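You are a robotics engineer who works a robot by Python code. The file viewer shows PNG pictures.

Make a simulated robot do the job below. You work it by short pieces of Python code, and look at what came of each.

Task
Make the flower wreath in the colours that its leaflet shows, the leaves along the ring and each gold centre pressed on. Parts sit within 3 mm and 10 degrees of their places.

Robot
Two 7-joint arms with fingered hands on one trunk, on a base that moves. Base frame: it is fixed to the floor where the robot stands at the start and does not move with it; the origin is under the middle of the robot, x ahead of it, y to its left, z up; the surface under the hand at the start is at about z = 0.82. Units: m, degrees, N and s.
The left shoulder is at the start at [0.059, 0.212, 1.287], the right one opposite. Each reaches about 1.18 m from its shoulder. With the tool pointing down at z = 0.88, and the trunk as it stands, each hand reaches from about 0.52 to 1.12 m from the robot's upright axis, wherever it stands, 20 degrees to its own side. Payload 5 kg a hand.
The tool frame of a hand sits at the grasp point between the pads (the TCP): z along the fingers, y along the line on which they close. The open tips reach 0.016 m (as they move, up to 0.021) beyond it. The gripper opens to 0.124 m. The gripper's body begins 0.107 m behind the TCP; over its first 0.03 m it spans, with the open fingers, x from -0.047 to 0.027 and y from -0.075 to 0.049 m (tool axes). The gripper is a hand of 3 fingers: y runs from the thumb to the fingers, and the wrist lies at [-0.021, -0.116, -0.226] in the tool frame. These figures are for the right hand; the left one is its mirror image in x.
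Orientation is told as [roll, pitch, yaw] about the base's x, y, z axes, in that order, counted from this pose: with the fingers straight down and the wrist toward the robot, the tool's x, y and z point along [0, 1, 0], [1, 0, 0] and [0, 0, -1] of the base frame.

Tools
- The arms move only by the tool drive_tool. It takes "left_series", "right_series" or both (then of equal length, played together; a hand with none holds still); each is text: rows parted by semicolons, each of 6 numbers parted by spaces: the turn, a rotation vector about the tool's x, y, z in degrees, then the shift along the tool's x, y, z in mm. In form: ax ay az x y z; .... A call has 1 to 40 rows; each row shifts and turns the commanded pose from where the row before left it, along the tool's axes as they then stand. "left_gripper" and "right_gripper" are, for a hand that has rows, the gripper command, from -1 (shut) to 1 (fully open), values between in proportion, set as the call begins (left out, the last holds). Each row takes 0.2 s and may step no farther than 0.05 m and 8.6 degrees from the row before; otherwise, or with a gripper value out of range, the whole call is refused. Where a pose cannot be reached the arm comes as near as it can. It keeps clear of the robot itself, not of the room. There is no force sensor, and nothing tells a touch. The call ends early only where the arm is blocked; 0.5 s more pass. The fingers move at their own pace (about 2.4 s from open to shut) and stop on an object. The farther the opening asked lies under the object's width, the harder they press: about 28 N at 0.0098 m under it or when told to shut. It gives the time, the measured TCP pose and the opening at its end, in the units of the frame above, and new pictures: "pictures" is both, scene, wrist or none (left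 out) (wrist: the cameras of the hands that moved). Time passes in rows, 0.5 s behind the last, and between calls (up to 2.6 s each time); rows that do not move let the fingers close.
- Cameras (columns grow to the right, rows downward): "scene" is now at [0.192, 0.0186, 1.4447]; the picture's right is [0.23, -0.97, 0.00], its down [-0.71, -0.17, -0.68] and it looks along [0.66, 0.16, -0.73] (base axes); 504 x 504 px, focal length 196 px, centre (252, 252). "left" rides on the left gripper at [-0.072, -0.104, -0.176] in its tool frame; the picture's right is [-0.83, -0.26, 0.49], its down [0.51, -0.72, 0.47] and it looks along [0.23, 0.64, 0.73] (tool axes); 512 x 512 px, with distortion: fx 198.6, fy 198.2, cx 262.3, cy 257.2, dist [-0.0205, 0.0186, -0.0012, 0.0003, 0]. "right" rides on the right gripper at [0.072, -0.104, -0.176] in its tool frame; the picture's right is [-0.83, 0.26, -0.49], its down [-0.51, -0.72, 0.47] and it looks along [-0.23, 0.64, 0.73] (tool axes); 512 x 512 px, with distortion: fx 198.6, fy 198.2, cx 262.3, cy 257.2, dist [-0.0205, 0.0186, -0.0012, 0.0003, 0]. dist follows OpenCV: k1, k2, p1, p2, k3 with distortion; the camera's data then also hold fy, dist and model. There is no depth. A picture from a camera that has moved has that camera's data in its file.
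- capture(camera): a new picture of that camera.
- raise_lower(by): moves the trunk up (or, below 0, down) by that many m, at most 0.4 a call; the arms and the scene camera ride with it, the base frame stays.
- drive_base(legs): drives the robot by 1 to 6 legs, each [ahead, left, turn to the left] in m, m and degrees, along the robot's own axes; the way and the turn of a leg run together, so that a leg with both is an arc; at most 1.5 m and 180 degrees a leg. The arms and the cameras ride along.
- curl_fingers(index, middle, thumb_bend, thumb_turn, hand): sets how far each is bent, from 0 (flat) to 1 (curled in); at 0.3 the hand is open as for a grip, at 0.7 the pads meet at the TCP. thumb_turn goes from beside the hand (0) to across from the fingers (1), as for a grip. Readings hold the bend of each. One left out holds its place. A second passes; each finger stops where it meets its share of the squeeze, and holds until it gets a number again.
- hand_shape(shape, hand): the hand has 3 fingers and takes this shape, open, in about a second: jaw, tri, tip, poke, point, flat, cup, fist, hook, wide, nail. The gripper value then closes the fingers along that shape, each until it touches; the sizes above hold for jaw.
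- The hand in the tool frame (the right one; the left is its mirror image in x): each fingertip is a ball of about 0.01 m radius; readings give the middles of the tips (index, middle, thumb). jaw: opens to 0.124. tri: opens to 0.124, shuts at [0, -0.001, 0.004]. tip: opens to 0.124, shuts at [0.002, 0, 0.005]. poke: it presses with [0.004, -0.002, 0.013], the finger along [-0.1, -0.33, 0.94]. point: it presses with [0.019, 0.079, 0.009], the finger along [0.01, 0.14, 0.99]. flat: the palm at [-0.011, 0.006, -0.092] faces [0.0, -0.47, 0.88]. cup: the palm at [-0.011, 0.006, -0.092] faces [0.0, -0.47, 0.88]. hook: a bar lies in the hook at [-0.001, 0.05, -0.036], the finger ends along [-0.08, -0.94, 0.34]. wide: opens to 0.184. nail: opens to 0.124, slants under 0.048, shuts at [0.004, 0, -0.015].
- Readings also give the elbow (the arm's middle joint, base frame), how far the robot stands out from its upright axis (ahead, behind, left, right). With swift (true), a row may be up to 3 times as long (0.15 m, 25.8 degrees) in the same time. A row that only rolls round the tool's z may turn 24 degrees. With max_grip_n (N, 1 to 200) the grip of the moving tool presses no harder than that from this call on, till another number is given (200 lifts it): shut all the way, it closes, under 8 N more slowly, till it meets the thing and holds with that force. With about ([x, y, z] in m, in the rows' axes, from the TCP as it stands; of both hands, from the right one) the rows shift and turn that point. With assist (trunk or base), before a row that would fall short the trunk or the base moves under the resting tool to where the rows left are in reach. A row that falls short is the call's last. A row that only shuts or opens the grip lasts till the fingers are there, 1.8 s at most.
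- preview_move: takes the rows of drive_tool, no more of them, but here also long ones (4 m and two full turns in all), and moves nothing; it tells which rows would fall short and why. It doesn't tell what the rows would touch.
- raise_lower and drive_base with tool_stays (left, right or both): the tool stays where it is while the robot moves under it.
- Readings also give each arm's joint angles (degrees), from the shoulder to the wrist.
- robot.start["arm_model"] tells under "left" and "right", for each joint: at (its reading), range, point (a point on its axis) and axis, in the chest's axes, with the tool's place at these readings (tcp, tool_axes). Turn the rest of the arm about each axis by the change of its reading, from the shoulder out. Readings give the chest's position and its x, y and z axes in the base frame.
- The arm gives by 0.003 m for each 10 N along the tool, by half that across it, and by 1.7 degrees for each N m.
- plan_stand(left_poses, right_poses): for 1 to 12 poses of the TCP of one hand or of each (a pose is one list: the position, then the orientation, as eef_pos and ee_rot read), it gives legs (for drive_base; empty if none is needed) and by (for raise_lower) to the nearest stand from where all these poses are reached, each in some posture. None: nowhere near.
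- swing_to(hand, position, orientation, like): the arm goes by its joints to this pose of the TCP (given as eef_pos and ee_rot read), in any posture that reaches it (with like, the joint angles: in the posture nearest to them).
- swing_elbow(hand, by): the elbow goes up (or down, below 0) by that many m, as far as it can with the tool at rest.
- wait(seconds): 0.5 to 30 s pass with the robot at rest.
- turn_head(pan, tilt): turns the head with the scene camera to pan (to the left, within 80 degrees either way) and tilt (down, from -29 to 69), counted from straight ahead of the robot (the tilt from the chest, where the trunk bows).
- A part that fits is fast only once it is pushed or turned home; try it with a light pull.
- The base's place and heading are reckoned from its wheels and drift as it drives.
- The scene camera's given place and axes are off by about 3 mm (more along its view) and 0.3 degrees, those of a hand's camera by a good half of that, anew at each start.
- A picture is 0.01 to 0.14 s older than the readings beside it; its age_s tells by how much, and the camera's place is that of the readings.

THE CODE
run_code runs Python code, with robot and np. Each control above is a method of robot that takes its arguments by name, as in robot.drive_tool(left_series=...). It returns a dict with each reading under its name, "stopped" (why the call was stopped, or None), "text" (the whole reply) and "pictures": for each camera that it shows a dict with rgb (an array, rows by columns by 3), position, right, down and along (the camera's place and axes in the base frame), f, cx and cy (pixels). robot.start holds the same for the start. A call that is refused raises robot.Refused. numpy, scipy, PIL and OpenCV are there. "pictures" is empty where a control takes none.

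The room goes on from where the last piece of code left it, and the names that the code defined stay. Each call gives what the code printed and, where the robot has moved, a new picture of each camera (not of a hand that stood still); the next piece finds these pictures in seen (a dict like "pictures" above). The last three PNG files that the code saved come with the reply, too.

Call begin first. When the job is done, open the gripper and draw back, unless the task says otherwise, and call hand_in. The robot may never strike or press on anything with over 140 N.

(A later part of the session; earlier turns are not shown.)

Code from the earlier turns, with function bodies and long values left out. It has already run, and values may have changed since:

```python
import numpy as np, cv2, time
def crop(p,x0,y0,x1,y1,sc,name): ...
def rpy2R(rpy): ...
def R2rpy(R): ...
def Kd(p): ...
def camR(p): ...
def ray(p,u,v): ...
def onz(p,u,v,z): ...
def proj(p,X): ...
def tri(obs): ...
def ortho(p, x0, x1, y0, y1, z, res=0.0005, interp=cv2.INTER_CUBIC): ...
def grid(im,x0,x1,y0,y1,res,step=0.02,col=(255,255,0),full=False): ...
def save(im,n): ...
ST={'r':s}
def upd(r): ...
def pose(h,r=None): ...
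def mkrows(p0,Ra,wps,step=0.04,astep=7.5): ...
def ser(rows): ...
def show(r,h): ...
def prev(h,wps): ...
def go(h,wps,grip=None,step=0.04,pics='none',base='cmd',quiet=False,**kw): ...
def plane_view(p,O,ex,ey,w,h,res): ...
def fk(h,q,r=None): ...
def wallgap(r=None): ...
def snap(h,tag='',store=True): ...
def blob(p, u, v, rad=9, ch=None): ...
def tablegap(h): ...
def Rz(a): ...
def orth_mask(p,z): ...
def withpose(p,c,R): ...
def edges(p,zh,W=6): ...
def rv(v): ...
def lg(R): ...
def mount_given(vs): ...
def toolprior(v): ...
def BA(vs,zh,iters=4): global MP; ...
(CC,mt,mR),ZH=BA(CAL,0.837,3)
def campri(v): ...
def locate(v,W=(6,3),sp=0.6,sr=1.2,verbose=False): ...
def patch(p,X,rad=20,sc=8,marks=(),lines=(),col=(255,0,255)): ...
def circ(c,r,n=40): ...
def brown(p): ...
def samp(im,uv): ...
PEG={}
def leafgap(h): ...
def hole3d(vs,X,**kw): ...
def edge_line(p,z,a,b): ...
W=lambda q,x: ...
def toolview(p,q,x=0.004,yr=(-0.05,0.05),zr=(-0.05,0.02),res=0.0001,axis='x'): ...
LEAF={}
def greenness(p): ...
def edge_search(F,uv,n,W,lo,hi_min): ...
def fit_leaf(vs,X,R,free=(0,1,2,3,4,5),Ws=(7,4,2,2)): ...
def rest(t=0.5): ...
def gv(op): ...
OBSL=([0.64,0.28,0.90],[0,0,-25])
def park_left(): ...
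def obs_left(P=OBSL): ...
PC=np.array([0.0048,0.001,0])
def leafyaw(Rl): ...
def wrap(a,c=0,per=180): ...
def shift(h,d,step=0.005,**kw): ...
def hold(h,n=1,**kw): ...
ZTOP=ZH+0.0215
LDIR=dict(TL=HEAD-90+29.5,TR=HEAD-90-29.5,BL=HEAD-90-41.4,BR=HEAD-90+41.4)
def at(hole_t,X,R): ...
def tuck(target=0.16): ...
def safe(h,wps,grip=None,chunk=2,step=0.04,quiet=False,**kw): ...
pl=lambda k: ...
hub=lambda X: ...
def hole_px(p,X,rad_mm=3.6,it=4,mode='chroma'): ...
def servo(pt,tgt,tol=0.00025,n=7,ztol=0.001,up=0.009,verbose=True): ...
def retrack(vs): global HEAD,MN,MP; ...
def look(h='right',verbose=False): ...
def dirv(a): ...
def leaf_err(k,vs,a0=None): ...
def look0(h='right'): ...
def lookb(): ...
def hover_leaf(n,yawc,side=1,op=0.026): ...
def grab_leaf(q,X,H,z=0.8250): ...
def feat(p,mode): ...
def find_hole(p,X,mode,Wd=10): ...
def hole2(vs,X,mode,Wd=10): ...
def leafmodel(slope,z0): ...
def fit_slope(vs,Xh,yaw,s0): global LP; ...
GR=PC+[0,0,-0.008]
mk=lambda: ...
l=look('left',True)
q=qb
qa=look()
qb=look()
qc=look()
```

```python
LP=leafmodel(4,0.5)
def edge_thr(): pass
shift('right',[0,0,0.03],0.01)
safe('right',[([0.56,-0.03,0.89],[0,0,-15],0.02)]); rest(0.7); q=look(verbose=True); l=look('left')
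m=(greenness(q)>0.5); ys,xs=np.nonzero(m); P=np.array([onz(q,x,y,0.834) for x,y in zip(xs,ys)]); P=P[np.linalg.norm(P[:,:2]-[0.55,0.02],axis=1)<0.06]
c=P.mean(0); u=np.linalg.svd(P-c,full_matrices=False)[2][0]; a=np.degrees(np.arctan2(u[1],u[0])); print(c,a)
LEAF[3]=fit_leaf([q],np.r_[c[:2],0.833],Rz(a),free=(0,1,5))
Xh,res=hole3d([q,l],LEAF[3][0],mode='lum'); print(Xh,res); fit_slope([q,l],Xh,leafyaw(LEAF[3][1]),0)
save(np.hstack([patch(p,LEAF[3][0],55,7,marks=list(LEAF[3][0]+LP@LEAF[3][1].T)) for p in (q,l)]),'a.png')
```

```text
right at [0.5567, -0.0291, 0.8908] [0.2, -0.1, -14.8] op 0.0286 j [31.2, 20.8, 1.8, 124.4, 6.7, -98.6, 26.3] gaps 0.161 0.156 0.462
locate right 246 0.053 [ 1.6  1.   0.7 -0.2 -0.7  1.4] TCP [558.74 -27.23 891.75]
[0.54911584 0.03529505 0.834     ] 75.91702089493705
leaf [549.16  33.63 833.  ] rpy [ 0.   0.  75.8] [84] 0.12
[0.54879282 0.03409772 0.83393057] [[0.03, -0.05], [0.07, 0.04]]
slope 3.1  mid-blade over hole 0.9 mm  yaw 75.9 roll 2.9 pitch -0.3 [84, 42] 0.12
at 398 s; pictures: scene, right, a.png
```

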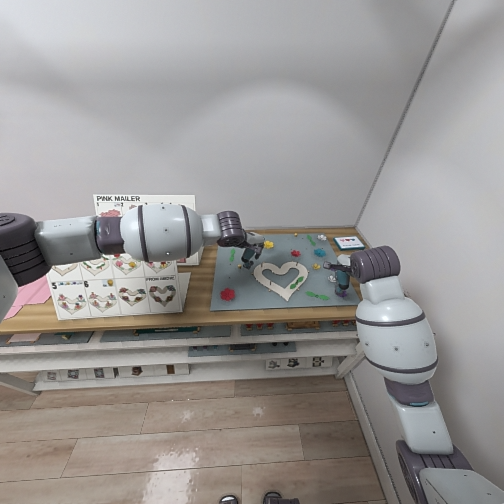

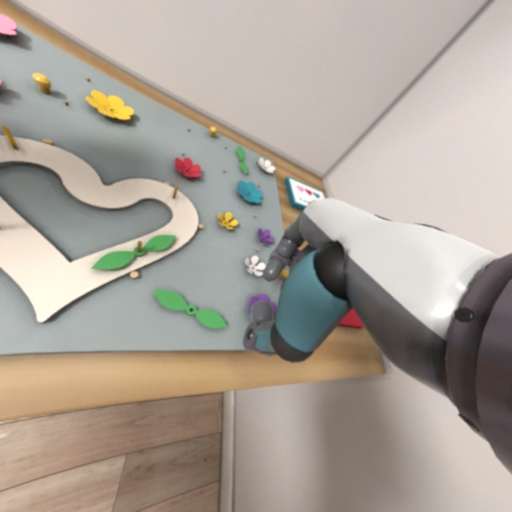

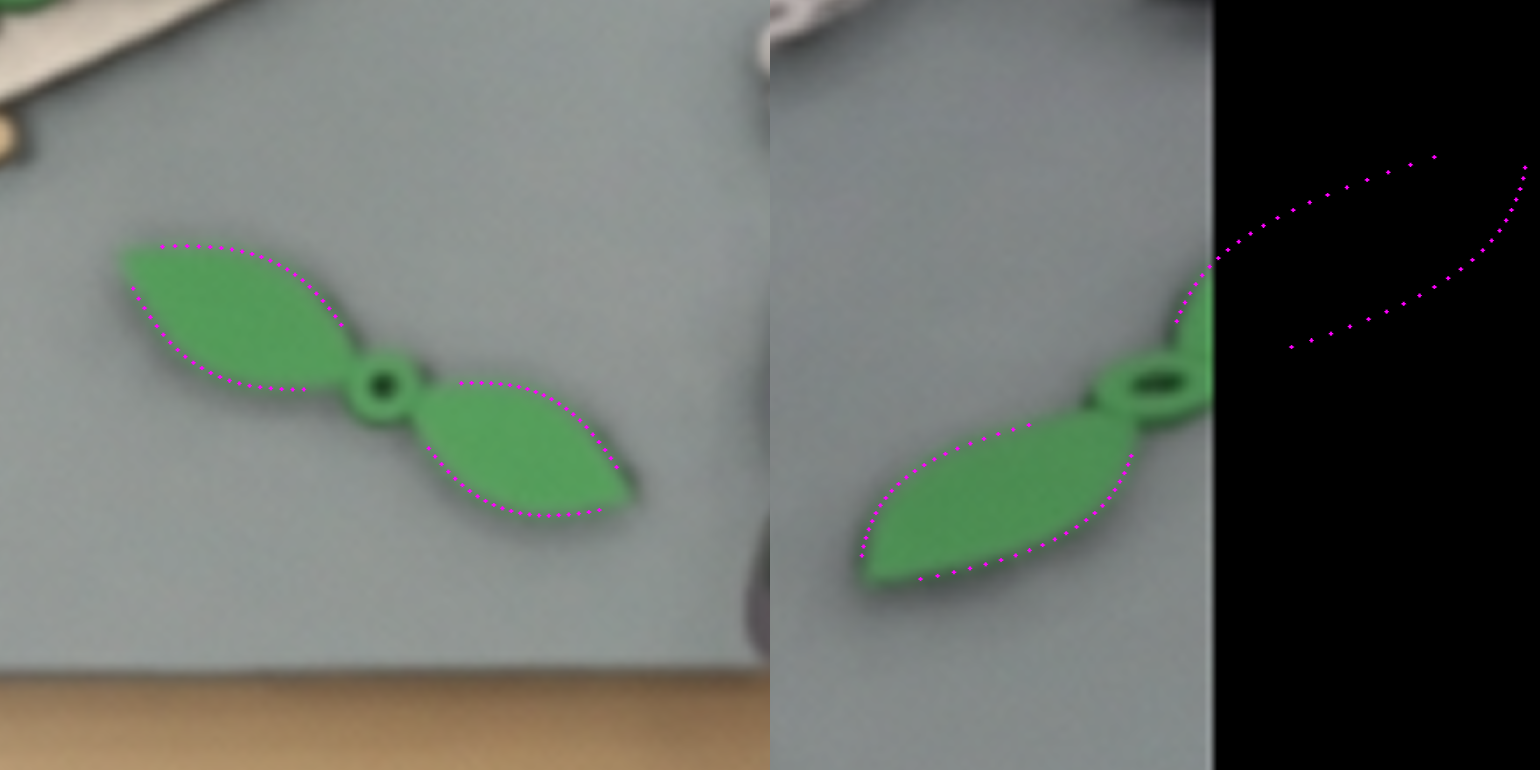

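```python
def grab_leaf(q,X,H,z=0.8262,op=0.0085):
    d=X-W(q,H); shift('right',[d[0],d[1],0.84-q['TP'][2]],0.006); shift('right',[0,0,-0.008],0.003); rest()
    q=lookb(); d=X-W(q,H); shift('right',[0,0,z-q['TP'][2]],0.002); rest(); qa=lookb(); print('down',(qa['TP']*1000).round(1),qa['n'],'hub off',(d*1000).round(1))
    hold('right',1,right_gripper=gv(op),max_grip_n=3); rest(2.0); print(ST['r']['right_fingertips'],ST['r']['right_opening'])
    qb=lookb(); shift('right',[0,0,0.016],0.004); rest(); qc=lookb(); print(ST['r']['right_opening'])
    save(np.hstack([patch(p,W(p,H),55,6) for p in (qa,qb,qc)]),'a.png')
q,X,H=hover_leaf(3,0)
grab_leaf(q,X,H)
```

```text
right at [0.5404, 0.0079, 0.9064] [0.1, -0.1, -14.3] op 0.0269 j [32.0, 19.1, -1.5, 127.9, 4.1, -102.6, 27.8] gaps 0.176 0.167 0.426
leaf [549.15  33.42 833.  ] rpy [ 0.   0.  75.9] [84] 0.1
right at [0.5383, 0.008, 0.8537] [0.2, 0.0, -14.3] op 0.0265 j [27.5, 18.5, -1.8, 125.1, 2.6, -95.6, 28.4] gaps 0.182 0.141 0.425
leaf [549.22  33.47 833.  ] rpy [ 0.   0.  75.8] [68] 0.09
hub in tool [26.8  2.5 21.2] want [29.3  1.   0. ]
down [540.9   5.9 825.8] 280 hub off [ 0.2 -0.7  1.4]
[[0.0058, 0.013, -0.0155], [-0.0129, -0.0036, -0.0641], [0.0029, -0.0173, -0.0168]] 0.01
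0.0078
at 411 s; pictures: scene, right, a.png
```

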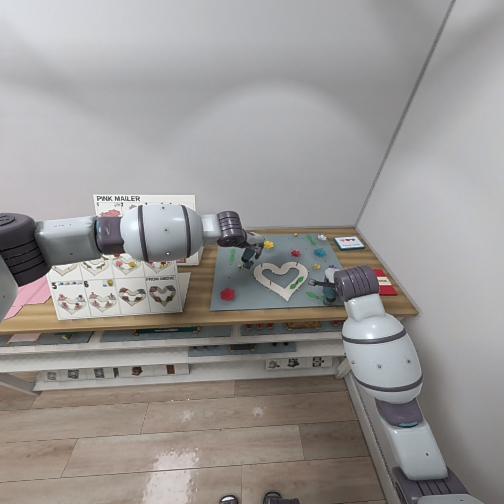

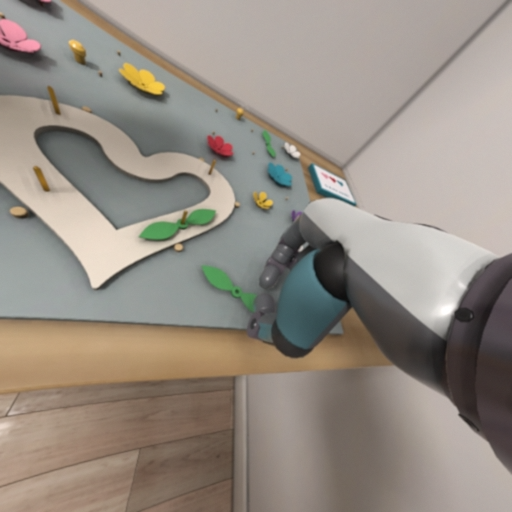

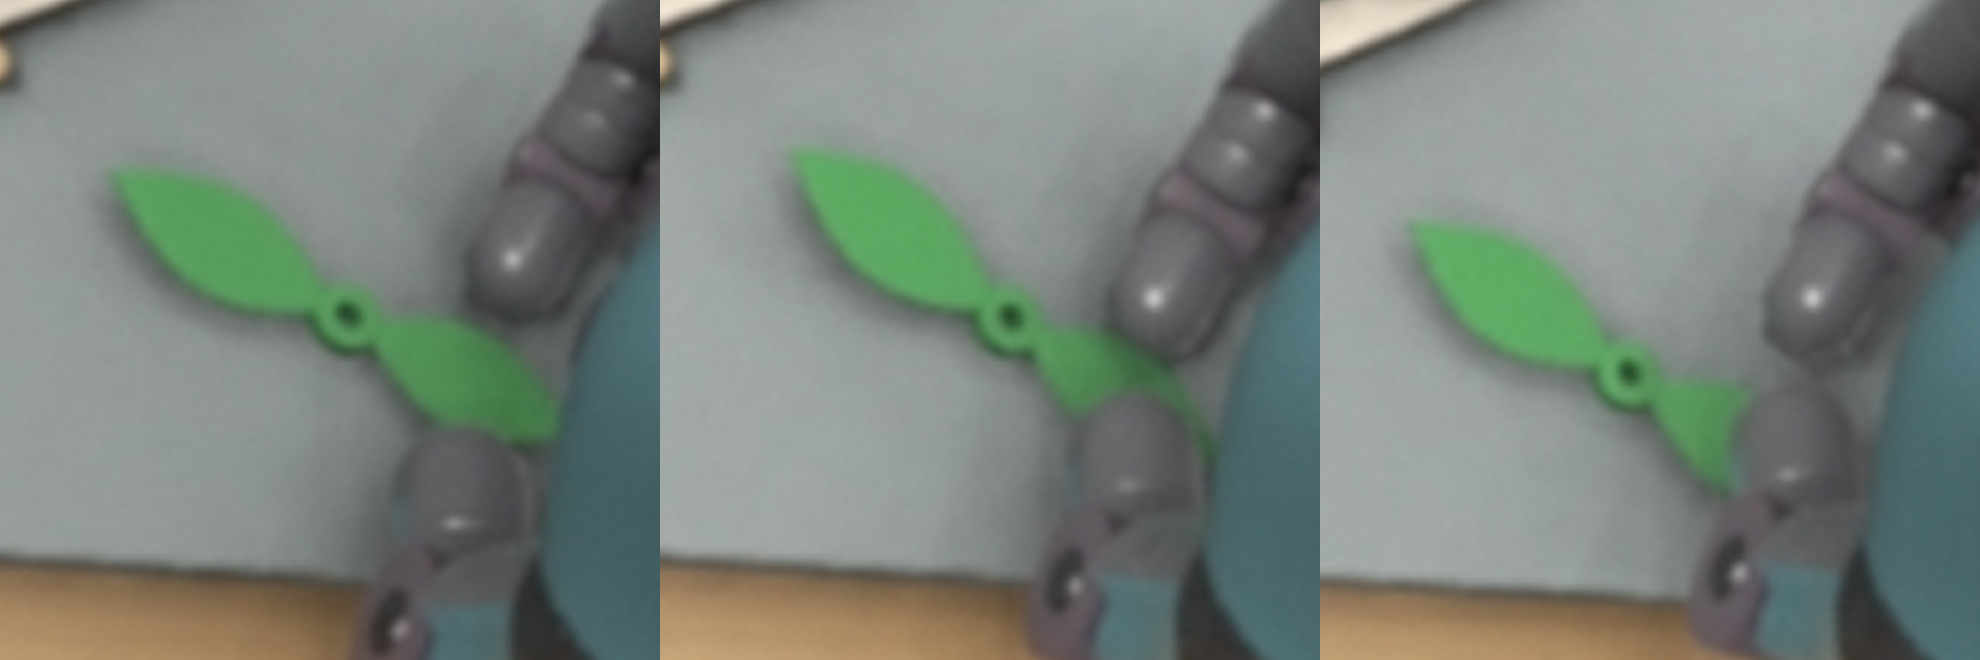

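```python
def grab_leaf(q,X,H,z=0.8250,op=0.0065,N=5):
    d=X-W(q,H); shift('right',[d[0],d[1],0.84-q['TP'][2]],0.006); shift('right',[0,0,-0.008],0.003); rest()
    q=lookb(); d=X-W(q,H); shift('right',[0,0,z-q['TP'][2]],0.002); rest(); qa=lookb(); print('down',(qa['TP']*1000).round(1),qa['n'],'hub off',(d*1000).round(1))
    hold('right',1,right_gripper=gv(op),max_grip_n=N); rest(2.0); print(ST['r']['right_fingertips'],ST['r']['right_opening'])
    qb=lookb(); shift('right',[0,0,0.016],0.008); rest(); qc=lookb(); print(ST['r']['right_fingertips'],ST['r']['right_opening'])
    save(np.hstack([patch(p,W(p,H),55,6) for p in (qa,qb,qc)]),'a.png')
shift('right',[0,0,0.02],0.01)
LEAF[3]=(LEAF[3][0],Rz(70))
q,X,H=hover_leaf(3,0)
grab_leaf(q,X,H)
```

```text
right at [0.5386, 0.0078, 0.9052] [-0.2, -0.1, -20.1] op 0.0256 j [32.6, 17.9, -2.7, 128.0, -0.8, -105.1, 31.4] gaps 0.186 0.165 0.423
leaf [543.74  32.64 833.  ] rpy [ 0.  0. 70.] [84] 0.12
right at [0.532, 0.0059, 0.8533] [-0.2, -0.1, -20.1] op 0.0256 j [27.3, 17.3, -2.8, 125.8, -2.2, -97.9, 32.6] gaps 0.19 0.142 0.419
leaf [543.9  32.5 833. ] rpy [ 0.  0. 70.] [69] 0.05
hub in tool [27.5  2.1 19.7] want [29.3  1.   0. ]
down [533.5   5.4 825.4] 238 hub off [0.1 0.  1. ]
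[[0.0062, 0.0119, -0.0149], [-0.0129, -0.0046, -0.0612], [0.0036, -0.0149, -0.0168]] 0.0067
[[0.0058, 0.0133, -0.0147], [-0.0129, -0.0046, -0.0612], [0.0036, -0.0149, -0.0168]] 0.0068
at 425 s; pictures: scene, right, a.png
```

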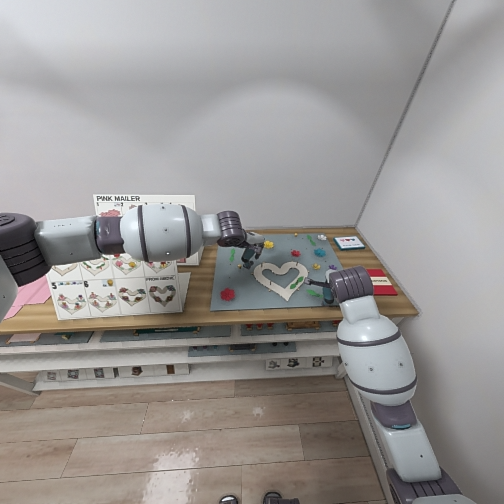

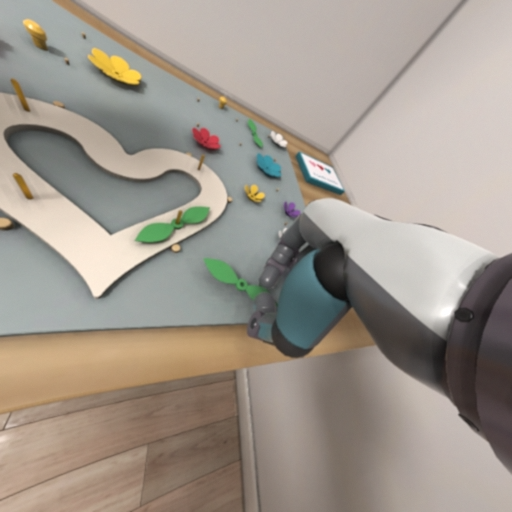

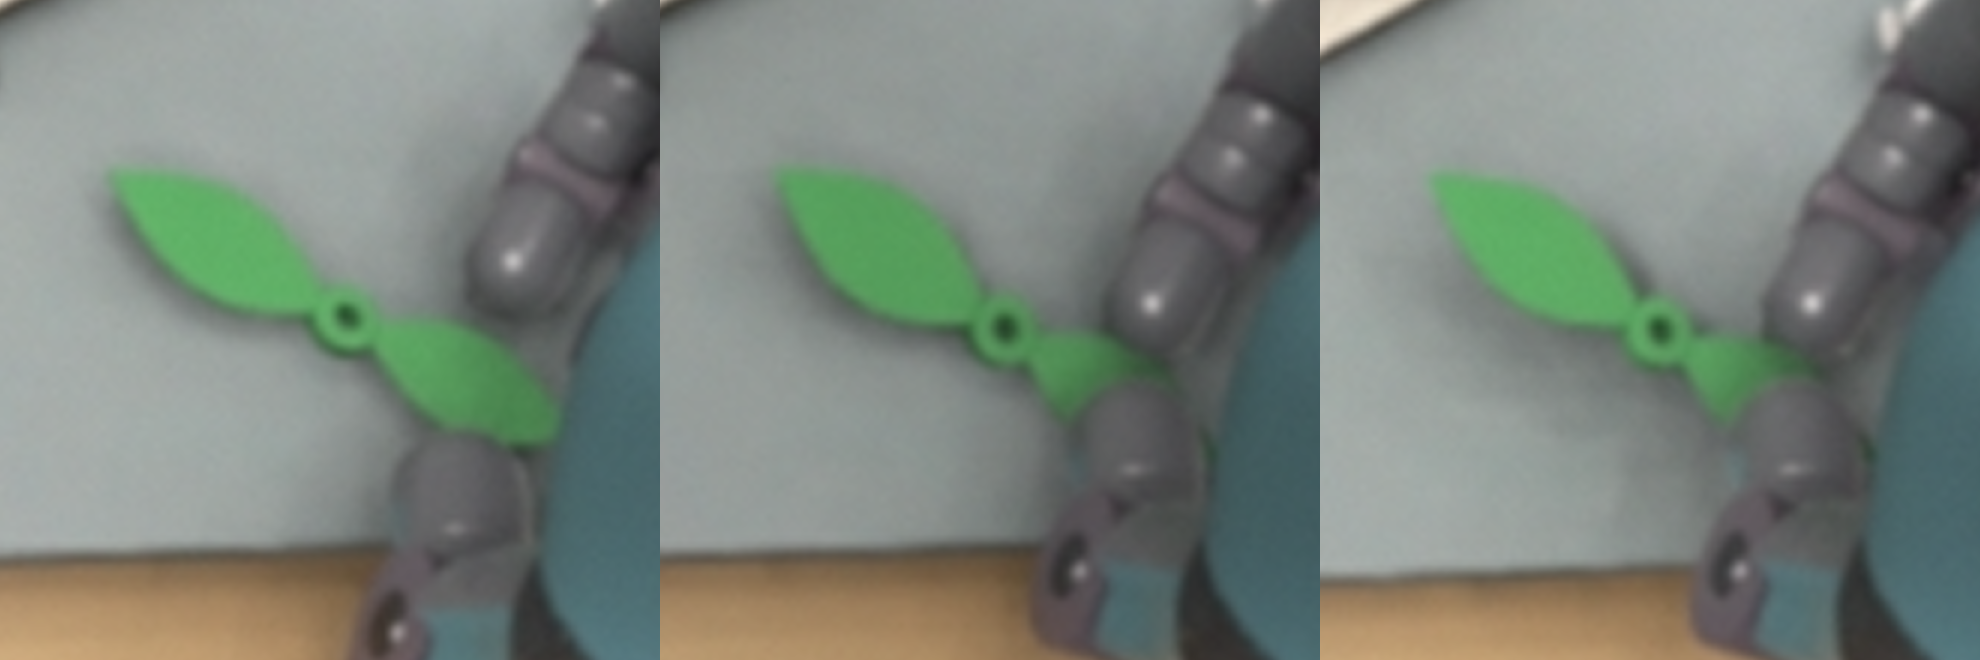

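```python
shift('right',[0.01,0.03,0.008],0.01); rest(); q=look(); l=look('left')
Xh,res=hole2([q,l],W(q,[0.029,0,-0.005]),'lum'); print(Xh,res,(q['TR'].T@(Xh-q['TP'])*1000).round(1))
X,Rl=fit_leaf([q,l],Xh,Rz(70),free=(3,4,5))
print('normal in tool',q['TR'].T@Rl[:,2])
save(np.hstack([patch(p,Xh,50,8,marks=[*(X+LP@Rl.T)]) for p in (q,l)]),'a.png')
```

```text
[0.55046021 0.06453837 0.85679241] [[-0.05, 0.05], [-0.03, -0.06]] [29.5 -2.5 -7.6]
leaf [550.46  64.54 856.79] rpy [-2.7 -3.4 68.7] [59, 50] 0.13
normal in tool [-0.06266144 -0.04540551 -0.99700145]
at 427 s; pictures: scene, right, a.png
```

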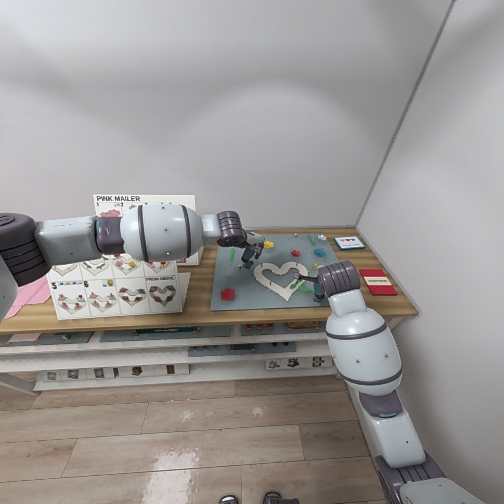

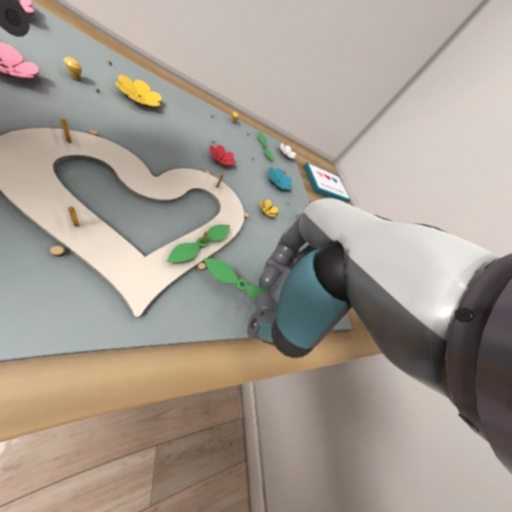

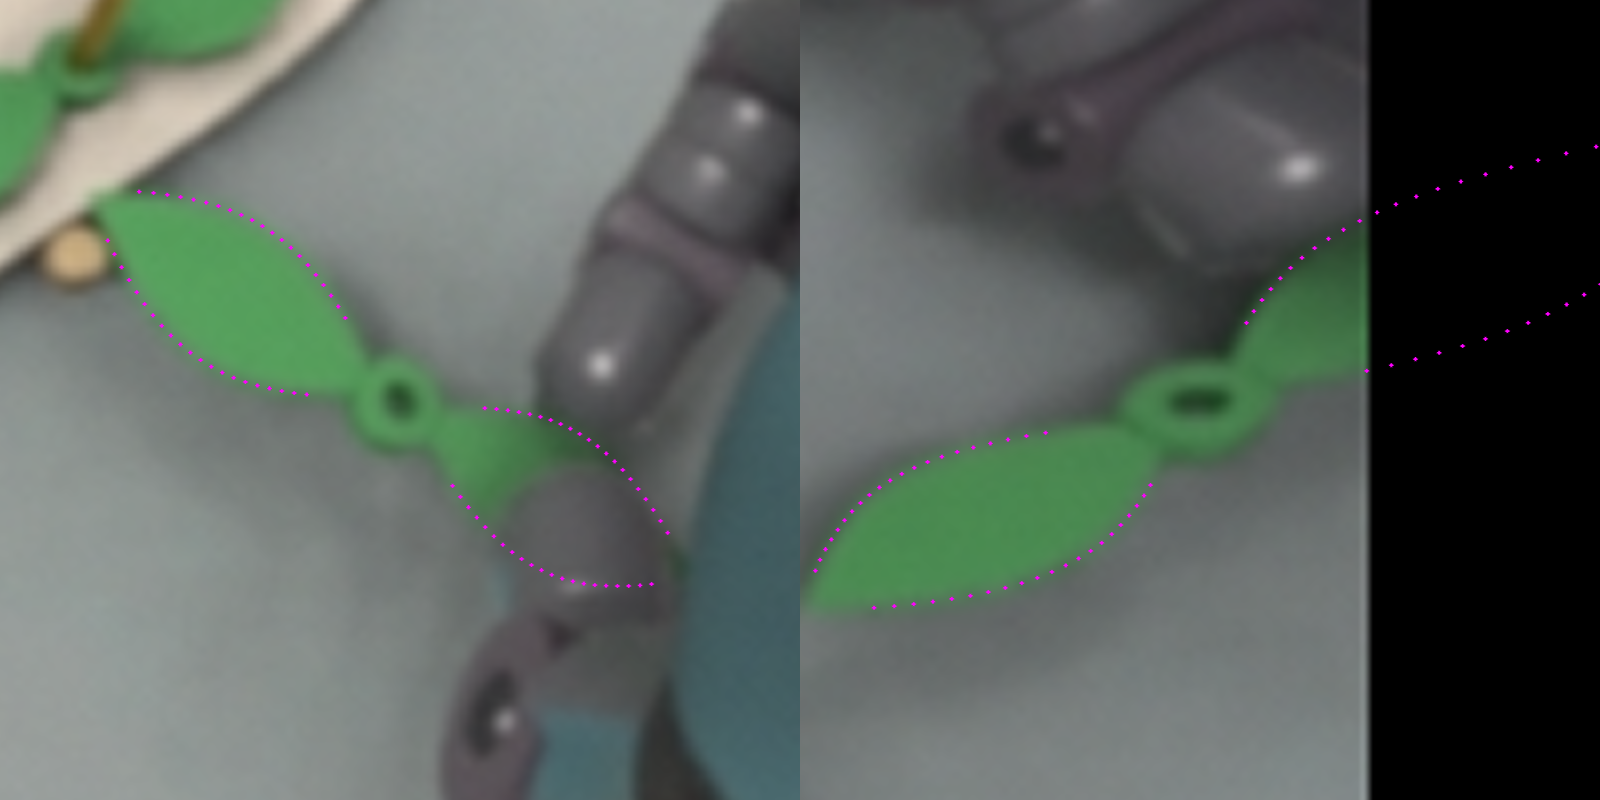

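```python
ht=q['TR'].T@(Xh-q['TP'])
def inspect(ht,mode,yaw=25,X=(0.625,0.135,0.882),Wd=6):
    R=rpy2R([0,0,yaw]); safe('right',[(at(ht,X,R),R,0.025)],quiet=True); rest(0.7); hs=[]
    for i in range(2):
        q=look(); l=look('left'); Xh,res=hole2([q,l],W(q,ht),mode,Wd); hs.append(q['TR'].T@(Xh-q['TP'])); print('hole in tool',(hs[-1]*1000).round(2),res)
    return np.mean(hs,0),q,l,Xh
def descend(ht,k,z0,z1,tol=0.0004,tries=4,h='right'):
    # walk the point ht down from z0 to z1 over peg k, correcting sideways on the way
    for t in range(tries):
        q=look(h); e=np.r_[PEG[k][:2],z0]-W(q,ht); shift(h,e+[0,0,0.004],0.006); shift(h,[0,0,-0.004],0.002); rest(); log=[]
        for i in range(12):
            q=look(h); X=W(q,ht); e=PEG[k][:2]-X[:2]; log.append(np.r_[e*1000,(X[2]-ZH)*1000].round(1).tolist())
            if X[2]<z1+0.0007: break
            g=0.7 if np.linalg.norm(e)>0.0003 else 0
            shift(h,np.r_[g*e,-min(0.002,X[2]-z1)],0.002); rest()
        print(log)
        if np.linalg.norm(e)<tol: return q,True
        z0=z1+0.006
    return q,False
shift('right',[0,0,0.035],0.012)
ht,q,l,Xh=inspect(ht,'green')
X,Rl=fit_leaf([q,l],Xh,Rz(115),free=(3,4,5)); dy=wrap(leafyaw(Rl)-(R2rpy(q['TR'])[2]+90)); print('in-hand yaw',dy)
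k='TR'; R=rpy2R([0,0,wrap(LDIR[k]+90-dy)])
safe('right',[(at(ht,PEG[k]+[0,0,0.045],R),R,0.025)]); rest()
q,ok=descend(ht,k,ZTOP+0.012,ZTOP+0.004); print(ok)
l=look('left')
save(np.hstack([patch(p,W(q,ht),25,14,lines=pl(k)+[circ(W(q,ht),0.0024)]) for p in (q,l)]),'a.png')
```

```text
hole in tool [29.32 -1.42 -7.97] [[0.51, -0.33], [0.42, 0.37]]
hole in tool [29.25 -1.46 -7.71] [[0.27, -0.18], [0.22, 0.2]]
leaf [626.43 137.49 883.2 ] rpy [ -0.   -5.1 113.2] [56, 65] 0.18
in-hand yaw -1.6067936767964994
right at [0.6939, 0.0704, 0.871] [-0.3, 0.0, -19.7] op 0.0068 j [47.1, 12.3, -9.5, 102.9, -5.2, -94.4, 32.6] gaps 0.236 0.078 0.339
[[-0.1, 0.5, 34.4], [-0.0, -0.5, 33.0], [-0.2, 0.5, 30.7], [-0.2, 0.6, 28.5], [0.7, -0.2, 26.2], [-0.2, -0.2, 26.3], [-0.2, -0.3, 25.3]]
True
at 443 s; pictures: scene, right, a.png
```

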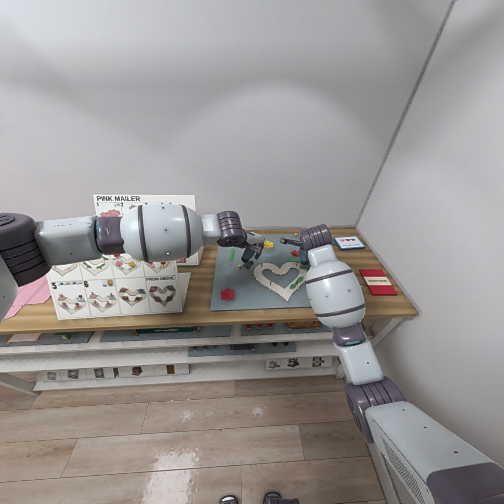

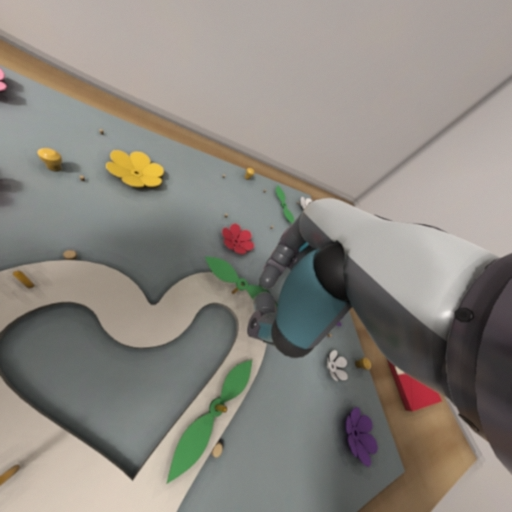

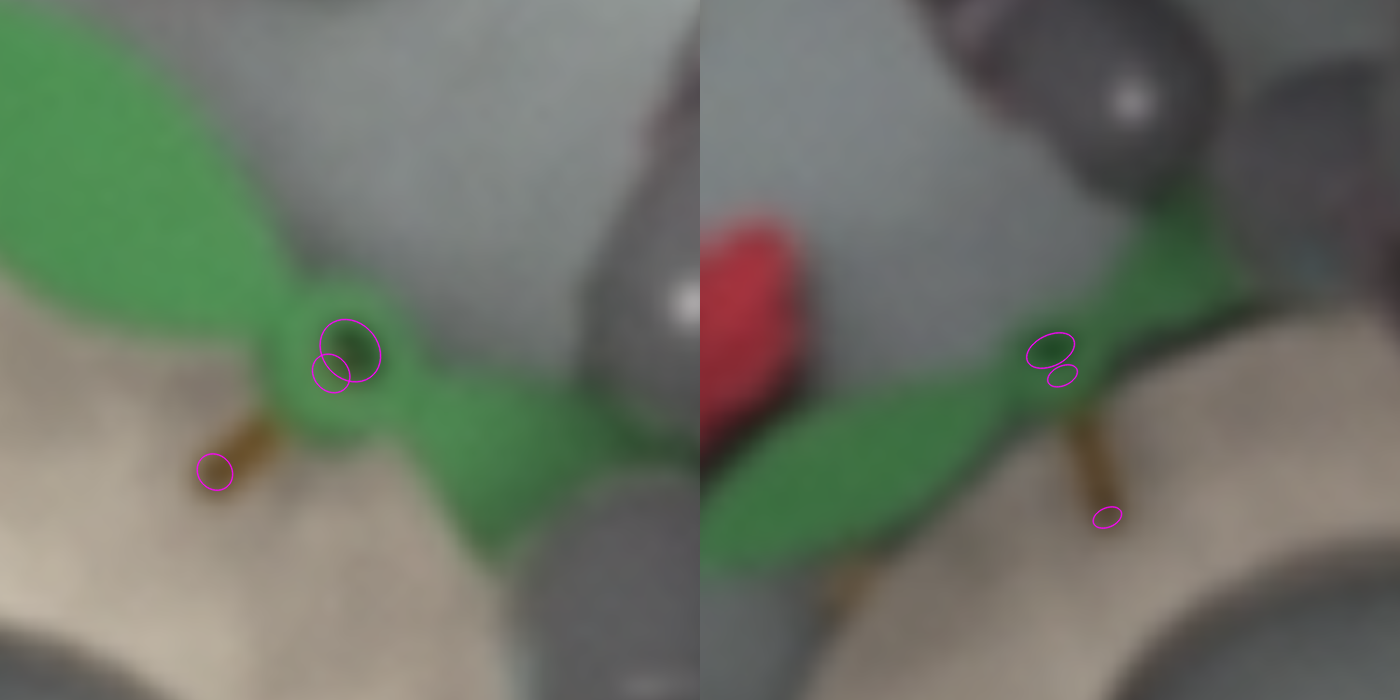

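```python
def thread(ht,k,n=3,dz=0.003,h='right',rad=25):
    ims=[]
    for i in range(n):
        shift(h,[0,0,-dz],0.0015); rest(); q=look(); l=look('left'); a=q if h=='right' else l
        print(((W(a,ht)-PEG[k])*1000).round(2),ST['r'][h+'_opening'])
        ims.append(np.vstack([cv2.resize(patch(p,W(a,ht),rad,10,marks=[W(a,ht)]),(500,500)) for p in (q,l)]))
    save(np.hstack(ims),'a.png'); return q,l
q,l=thread(ht,k)
```

```text
[-0.32  0.31 22.81] 0.0068
[-0.17 -0.75 19.19] 0.0068
[-0.04 -0.32 16.44] 0.0068
at 446 s; pictures: scene, right, a.png
```

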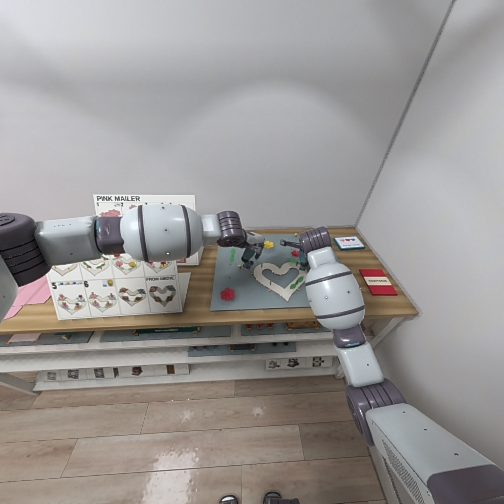

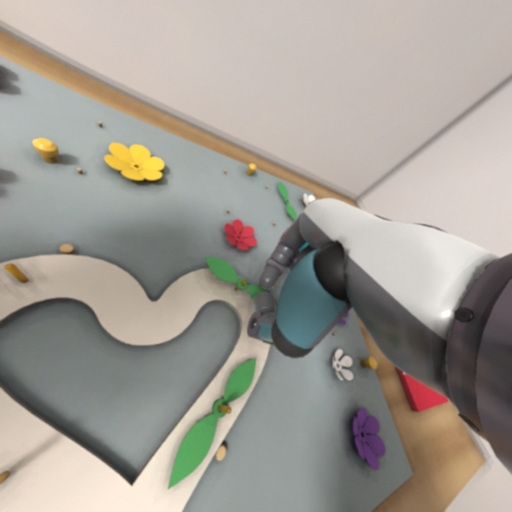

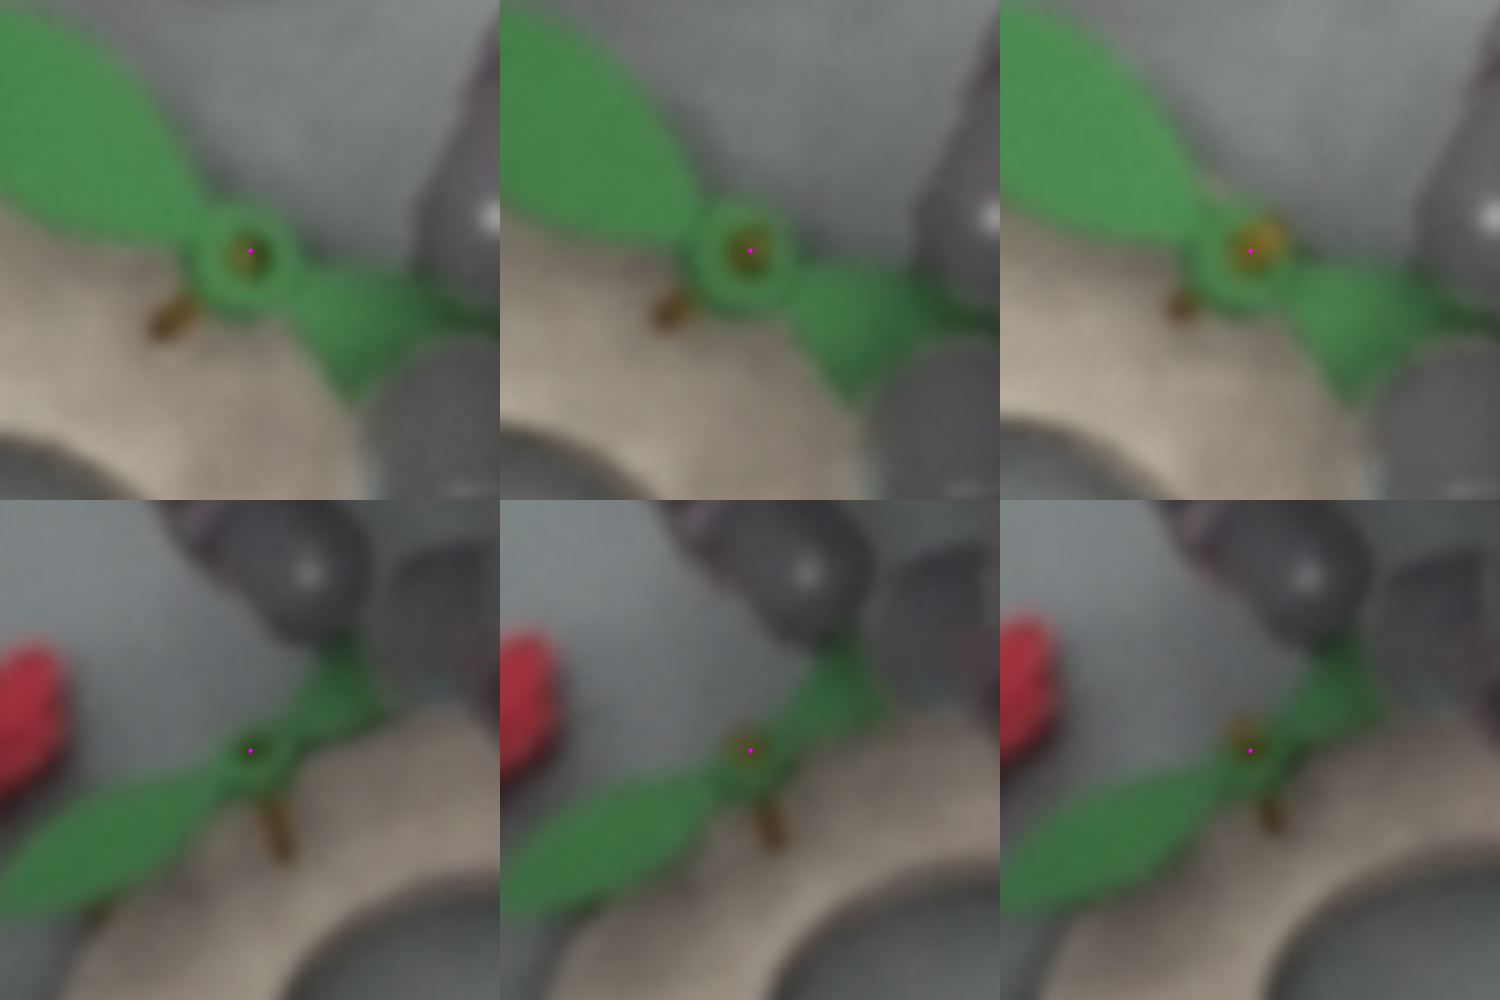

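```python
def leaf_err(k,vs,a0=None):
    X,Rl=fit_leaf(vs,PEG[k]+[0,0,0.003],Rz(LDIR[k] if a0 is None else a0),free=(0,1,5) if len(vs)==1 else (0,1,2,3,4,5)); e=wrap(leafyaw(Rl)-LDIR[k]); print('  leaf',k,'angle error',round(e,1),'offset',((X-PEG[k])*1000).round(1)); return e
shift('right',[0,0,0.8328-q['TP'][2]],0.002); rest(); q=look(); print(((W(q,ht)-PEG[k])*1000).round(2),q['TP'])
hold('right',1,right_gripper=gv(0.025)); rest(1.2); q=look(verbose=True); l=look('left',True)
leaf_err(k,[q,l])
save(np.hstack([patch(p,PEG[k],50,8) for p in (q,l)]),'a.png')
```

```text
!! fit right 194 0.14 [ 0.1  0.7 -0.3 -0.8 -0.9  1.2]
[-0.17 -0.43  4.97] [0.69352174 0.0679335  0.83252622]
locate right 188 0.131 [ 0.1  0.7 -0.3 -0.8 -0.9  1.2] TCP [693.55  67.94 832.57]
  !! fit right 188 0.13 [ 0.1  0.7 -0.3 -0.8 -0.9  1.2]
locate left 286 0.053 [-0.   0.2 -0.2 -0.  -0.1  0.2] TCP [641.48 282.48 899.78]
leaf [701.43  96.53 839.07] rpy [  -1.9   -0.3 -113.6] [71, 63] 0.09
  leaf TR angle error -2.4 offset [-0.7  0.   3.9]
at 450 s; pictures: scene, right, a.png
```

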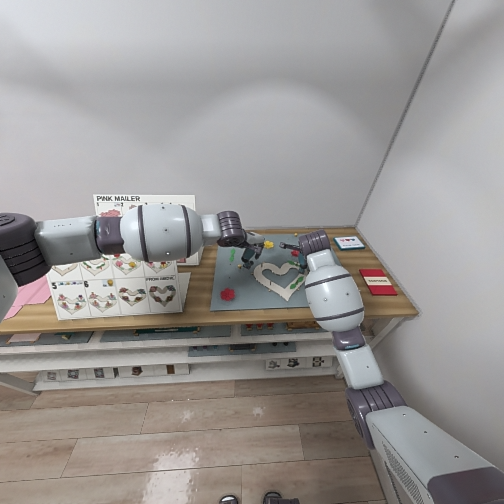

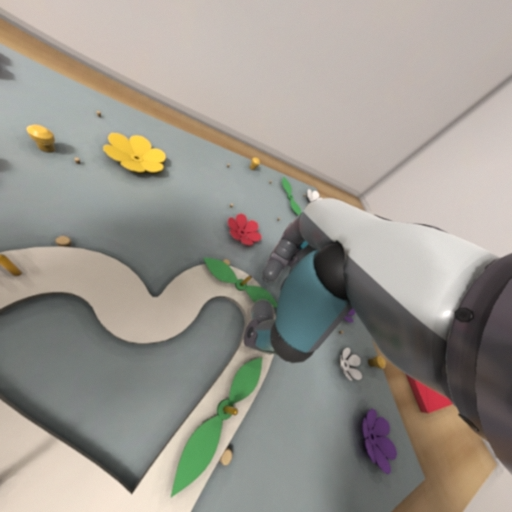

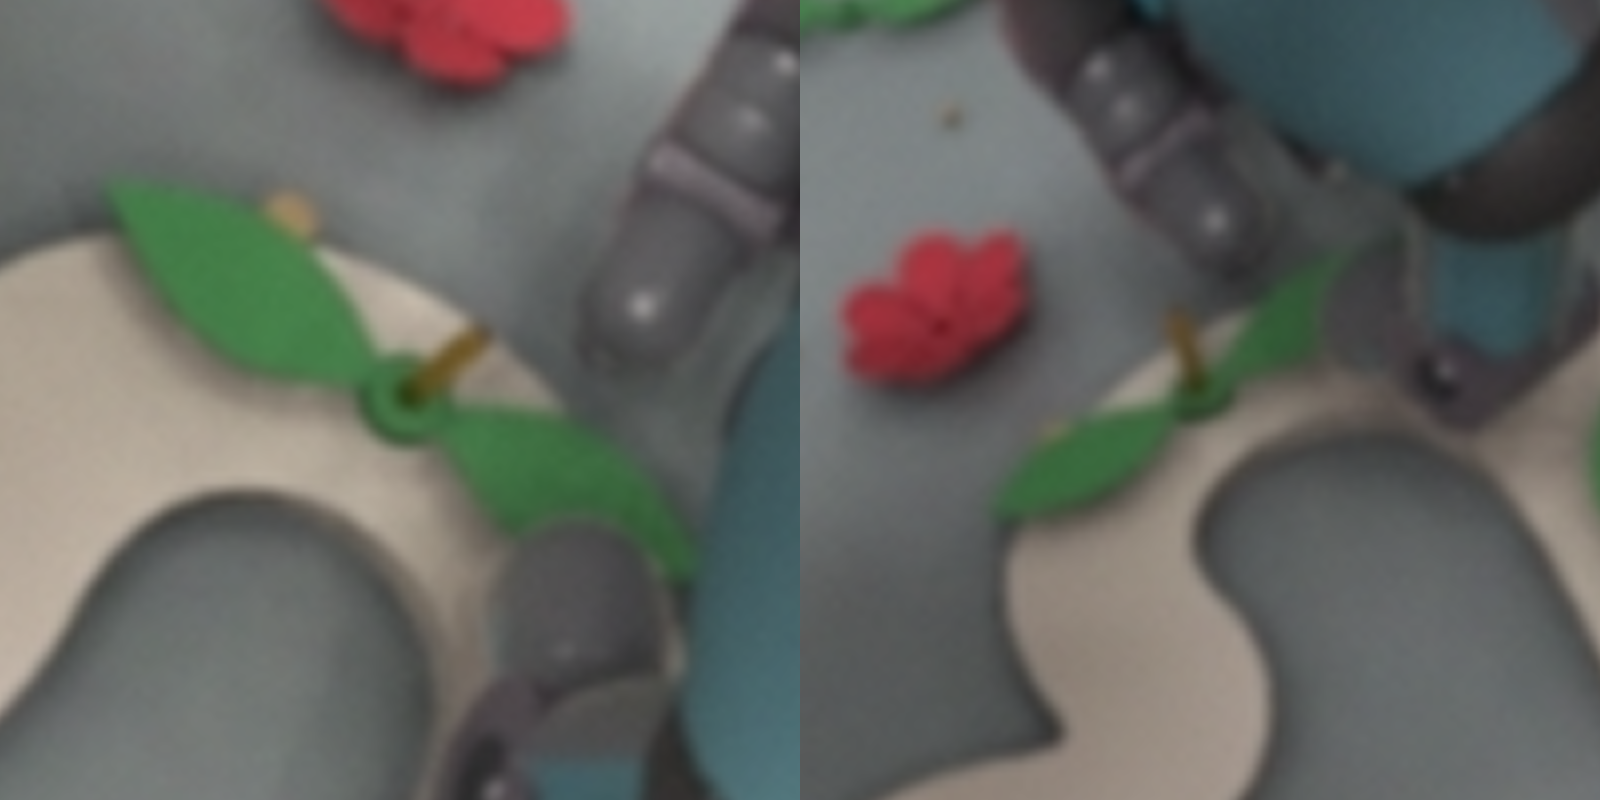

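```python
shift('right',-q['TR'][:,1]*0.003,0.002); shift('right',[0,0,0.012],0.003); shift('right',[0,0,0.05],0.02); rest()
q=look(verbose=True); l=look('left',True); leaf_err('TR',[q,l]); leaf_err('BR',[q,l])
prev('right',[([0.80,0.02,0.91],[0,0,-50]),([0.862,0.0,0.91],[0,0,-88]),([0.862,0.0,0.825],None)])
```

```text
locate right 233 0.075 [-0.2  1.3 -0.6 -0.4 -0.6 -0.3] TCP [689.59  70.21 894.89]
locate left 303 0.05 [ 0.1  0.1 -0.1 -0.2 -0.3  0.1] TCP [641.5  282.45 899.8 ]
leaf [701.51  96.6  838.94] rpy [  -3.    -0.3 -113.6] [84, 84] 0.08
  leaf TR angle error -2.4 offset [-0.6  0.1  3.8]
leaf [600.52 105.71 838.7 ] rpy [  6.4   1.3 -41.3] [84, 82] 0.1
  leaf BR angle error -1.0 offset [-0.2 -0.8  3.6]
every row is in reach
right fingertips at the last pose, as now bent (base frame): [[0.868, -0.025, 0.839], [0.849, 0.002, 0.881], [0.865, 0.021, 0.841]]
at 454 s; pictures: scene, right
```

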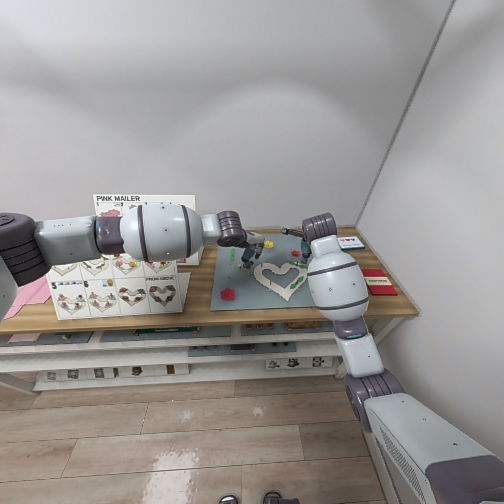

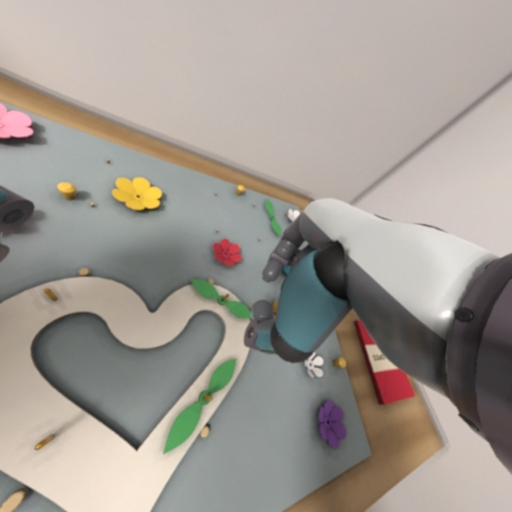

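```python
def pitched(yaw,a=-2.5): return rpy2R([0,0,yaw])@rv(np.radians([ -a*1.0,0,0]))
Rt=pitched(0); print('thumb side drop',(Rt@[0,-0.015,0])[2]*1000)
safe('right',[([0.80,0.02,0.91],[0,0,-50]),([0.856,0.0,0.905],[0,0,-86])]); rest(0.7)
q=lookb(); X,Rl=fit_leaf([q],*LEAF[4],free=(0,1,5)); LEAF[4]=(X,Rl)
save(grid(ortho(q,0.78,0.98,-0.1,0.12,0.833,0.00025),0.78,0.98,-0.1,0.12,0.00025,0.02),'a.png')
```

```text
thumb side drop 0.6542908104800399
right at [0.854, 0.0016, 0.9067] [0.0, -0.3, -85.9] op 0.0249 j [78.4, 4.0, -6.3, 50.1, -31.0, -105.4, 84.5] gaps 0.303 0.132 0.341
leaf [886.07   2.53 833.  ] rpy [ 0.   0.  15.3] [84] 0.07
at 459 s; pictures: scene, right, a.png
```

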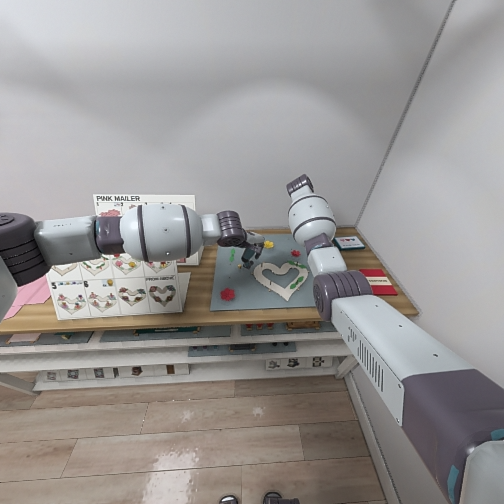

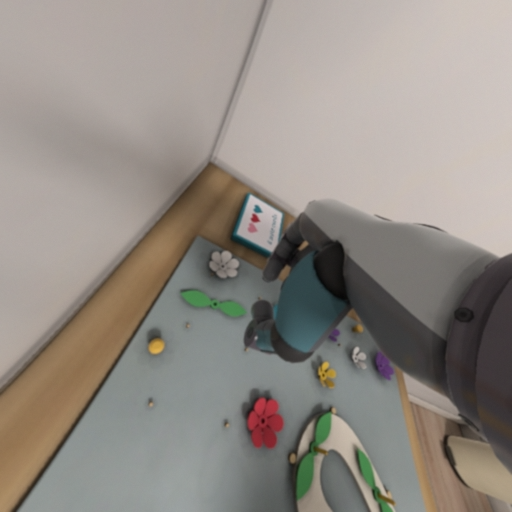

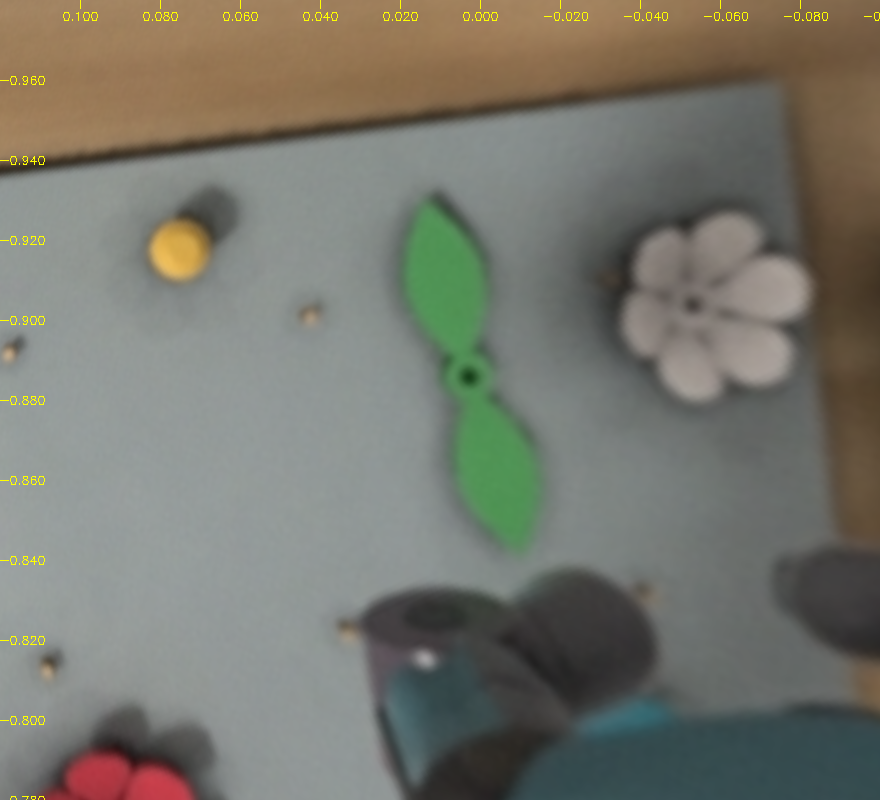

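```python
def pitched(yaw,a=2.5): return rpy2R([0,0,yaw])@rv(np.radians([-a,0,0]))
print('thumb side drop',(pitched(0)@[0,-0.015,0])[2]*1000)
R=pitched(-86); cb=X-Rl[:,0]*0.0245; H=R.T@(X-cb)+PC; H[2]=0; print(H)
tgt=X-R@H
safe('right',[(np.r_[tgt[:2],0.852],R,0.015)]); rest(0.7); q=lookb()
X,Rl=fit_leaf([q],X,Rl,free=(0,1,5)); print('hub in tool',(q['TR'].T@(X-q['TP'])*1000).round(1),'want',H*1000,q['n'])
grab_leaf(q,X,H,z=0.8250,op=0.007)
```

```text
thumb side drop -0.6542908104800399
[ 0.02882371 -0.00380286  0.        ]
right at [0.8587, -0.0019, 0.8533] [0.0, -2.5, -86.0] op 0.0249 j [77.5, 3.5, -7.0, 44.4, -32.3, -100.3, 88.5] gaps 0.306 0.121 0.336
leaf [887.21   2.61 833.  ] rpy [ 0.   0.  15.5] [71] 0.07
hub in tool [30.2 -3.5 19.1] want [28.82370746 -3.80286443  0.        ] 0
down [856.6  -5.9 824.8] 0 hub off [ 1.1 -0.2  1. ]
[[0.0059, 0.0126, -0.0152], [-0.013, -0.0034, -0.0569], [0.0036, -0.0149, -0.0169]] 0.0074
[[0.0062, 0.0135, -0.0153], [-0.013, -0.0034, -0.0569], [0.0036, -0.0149, -0.0169]] 0.0079
at 471 s; pictures: scene, right, a.png
```

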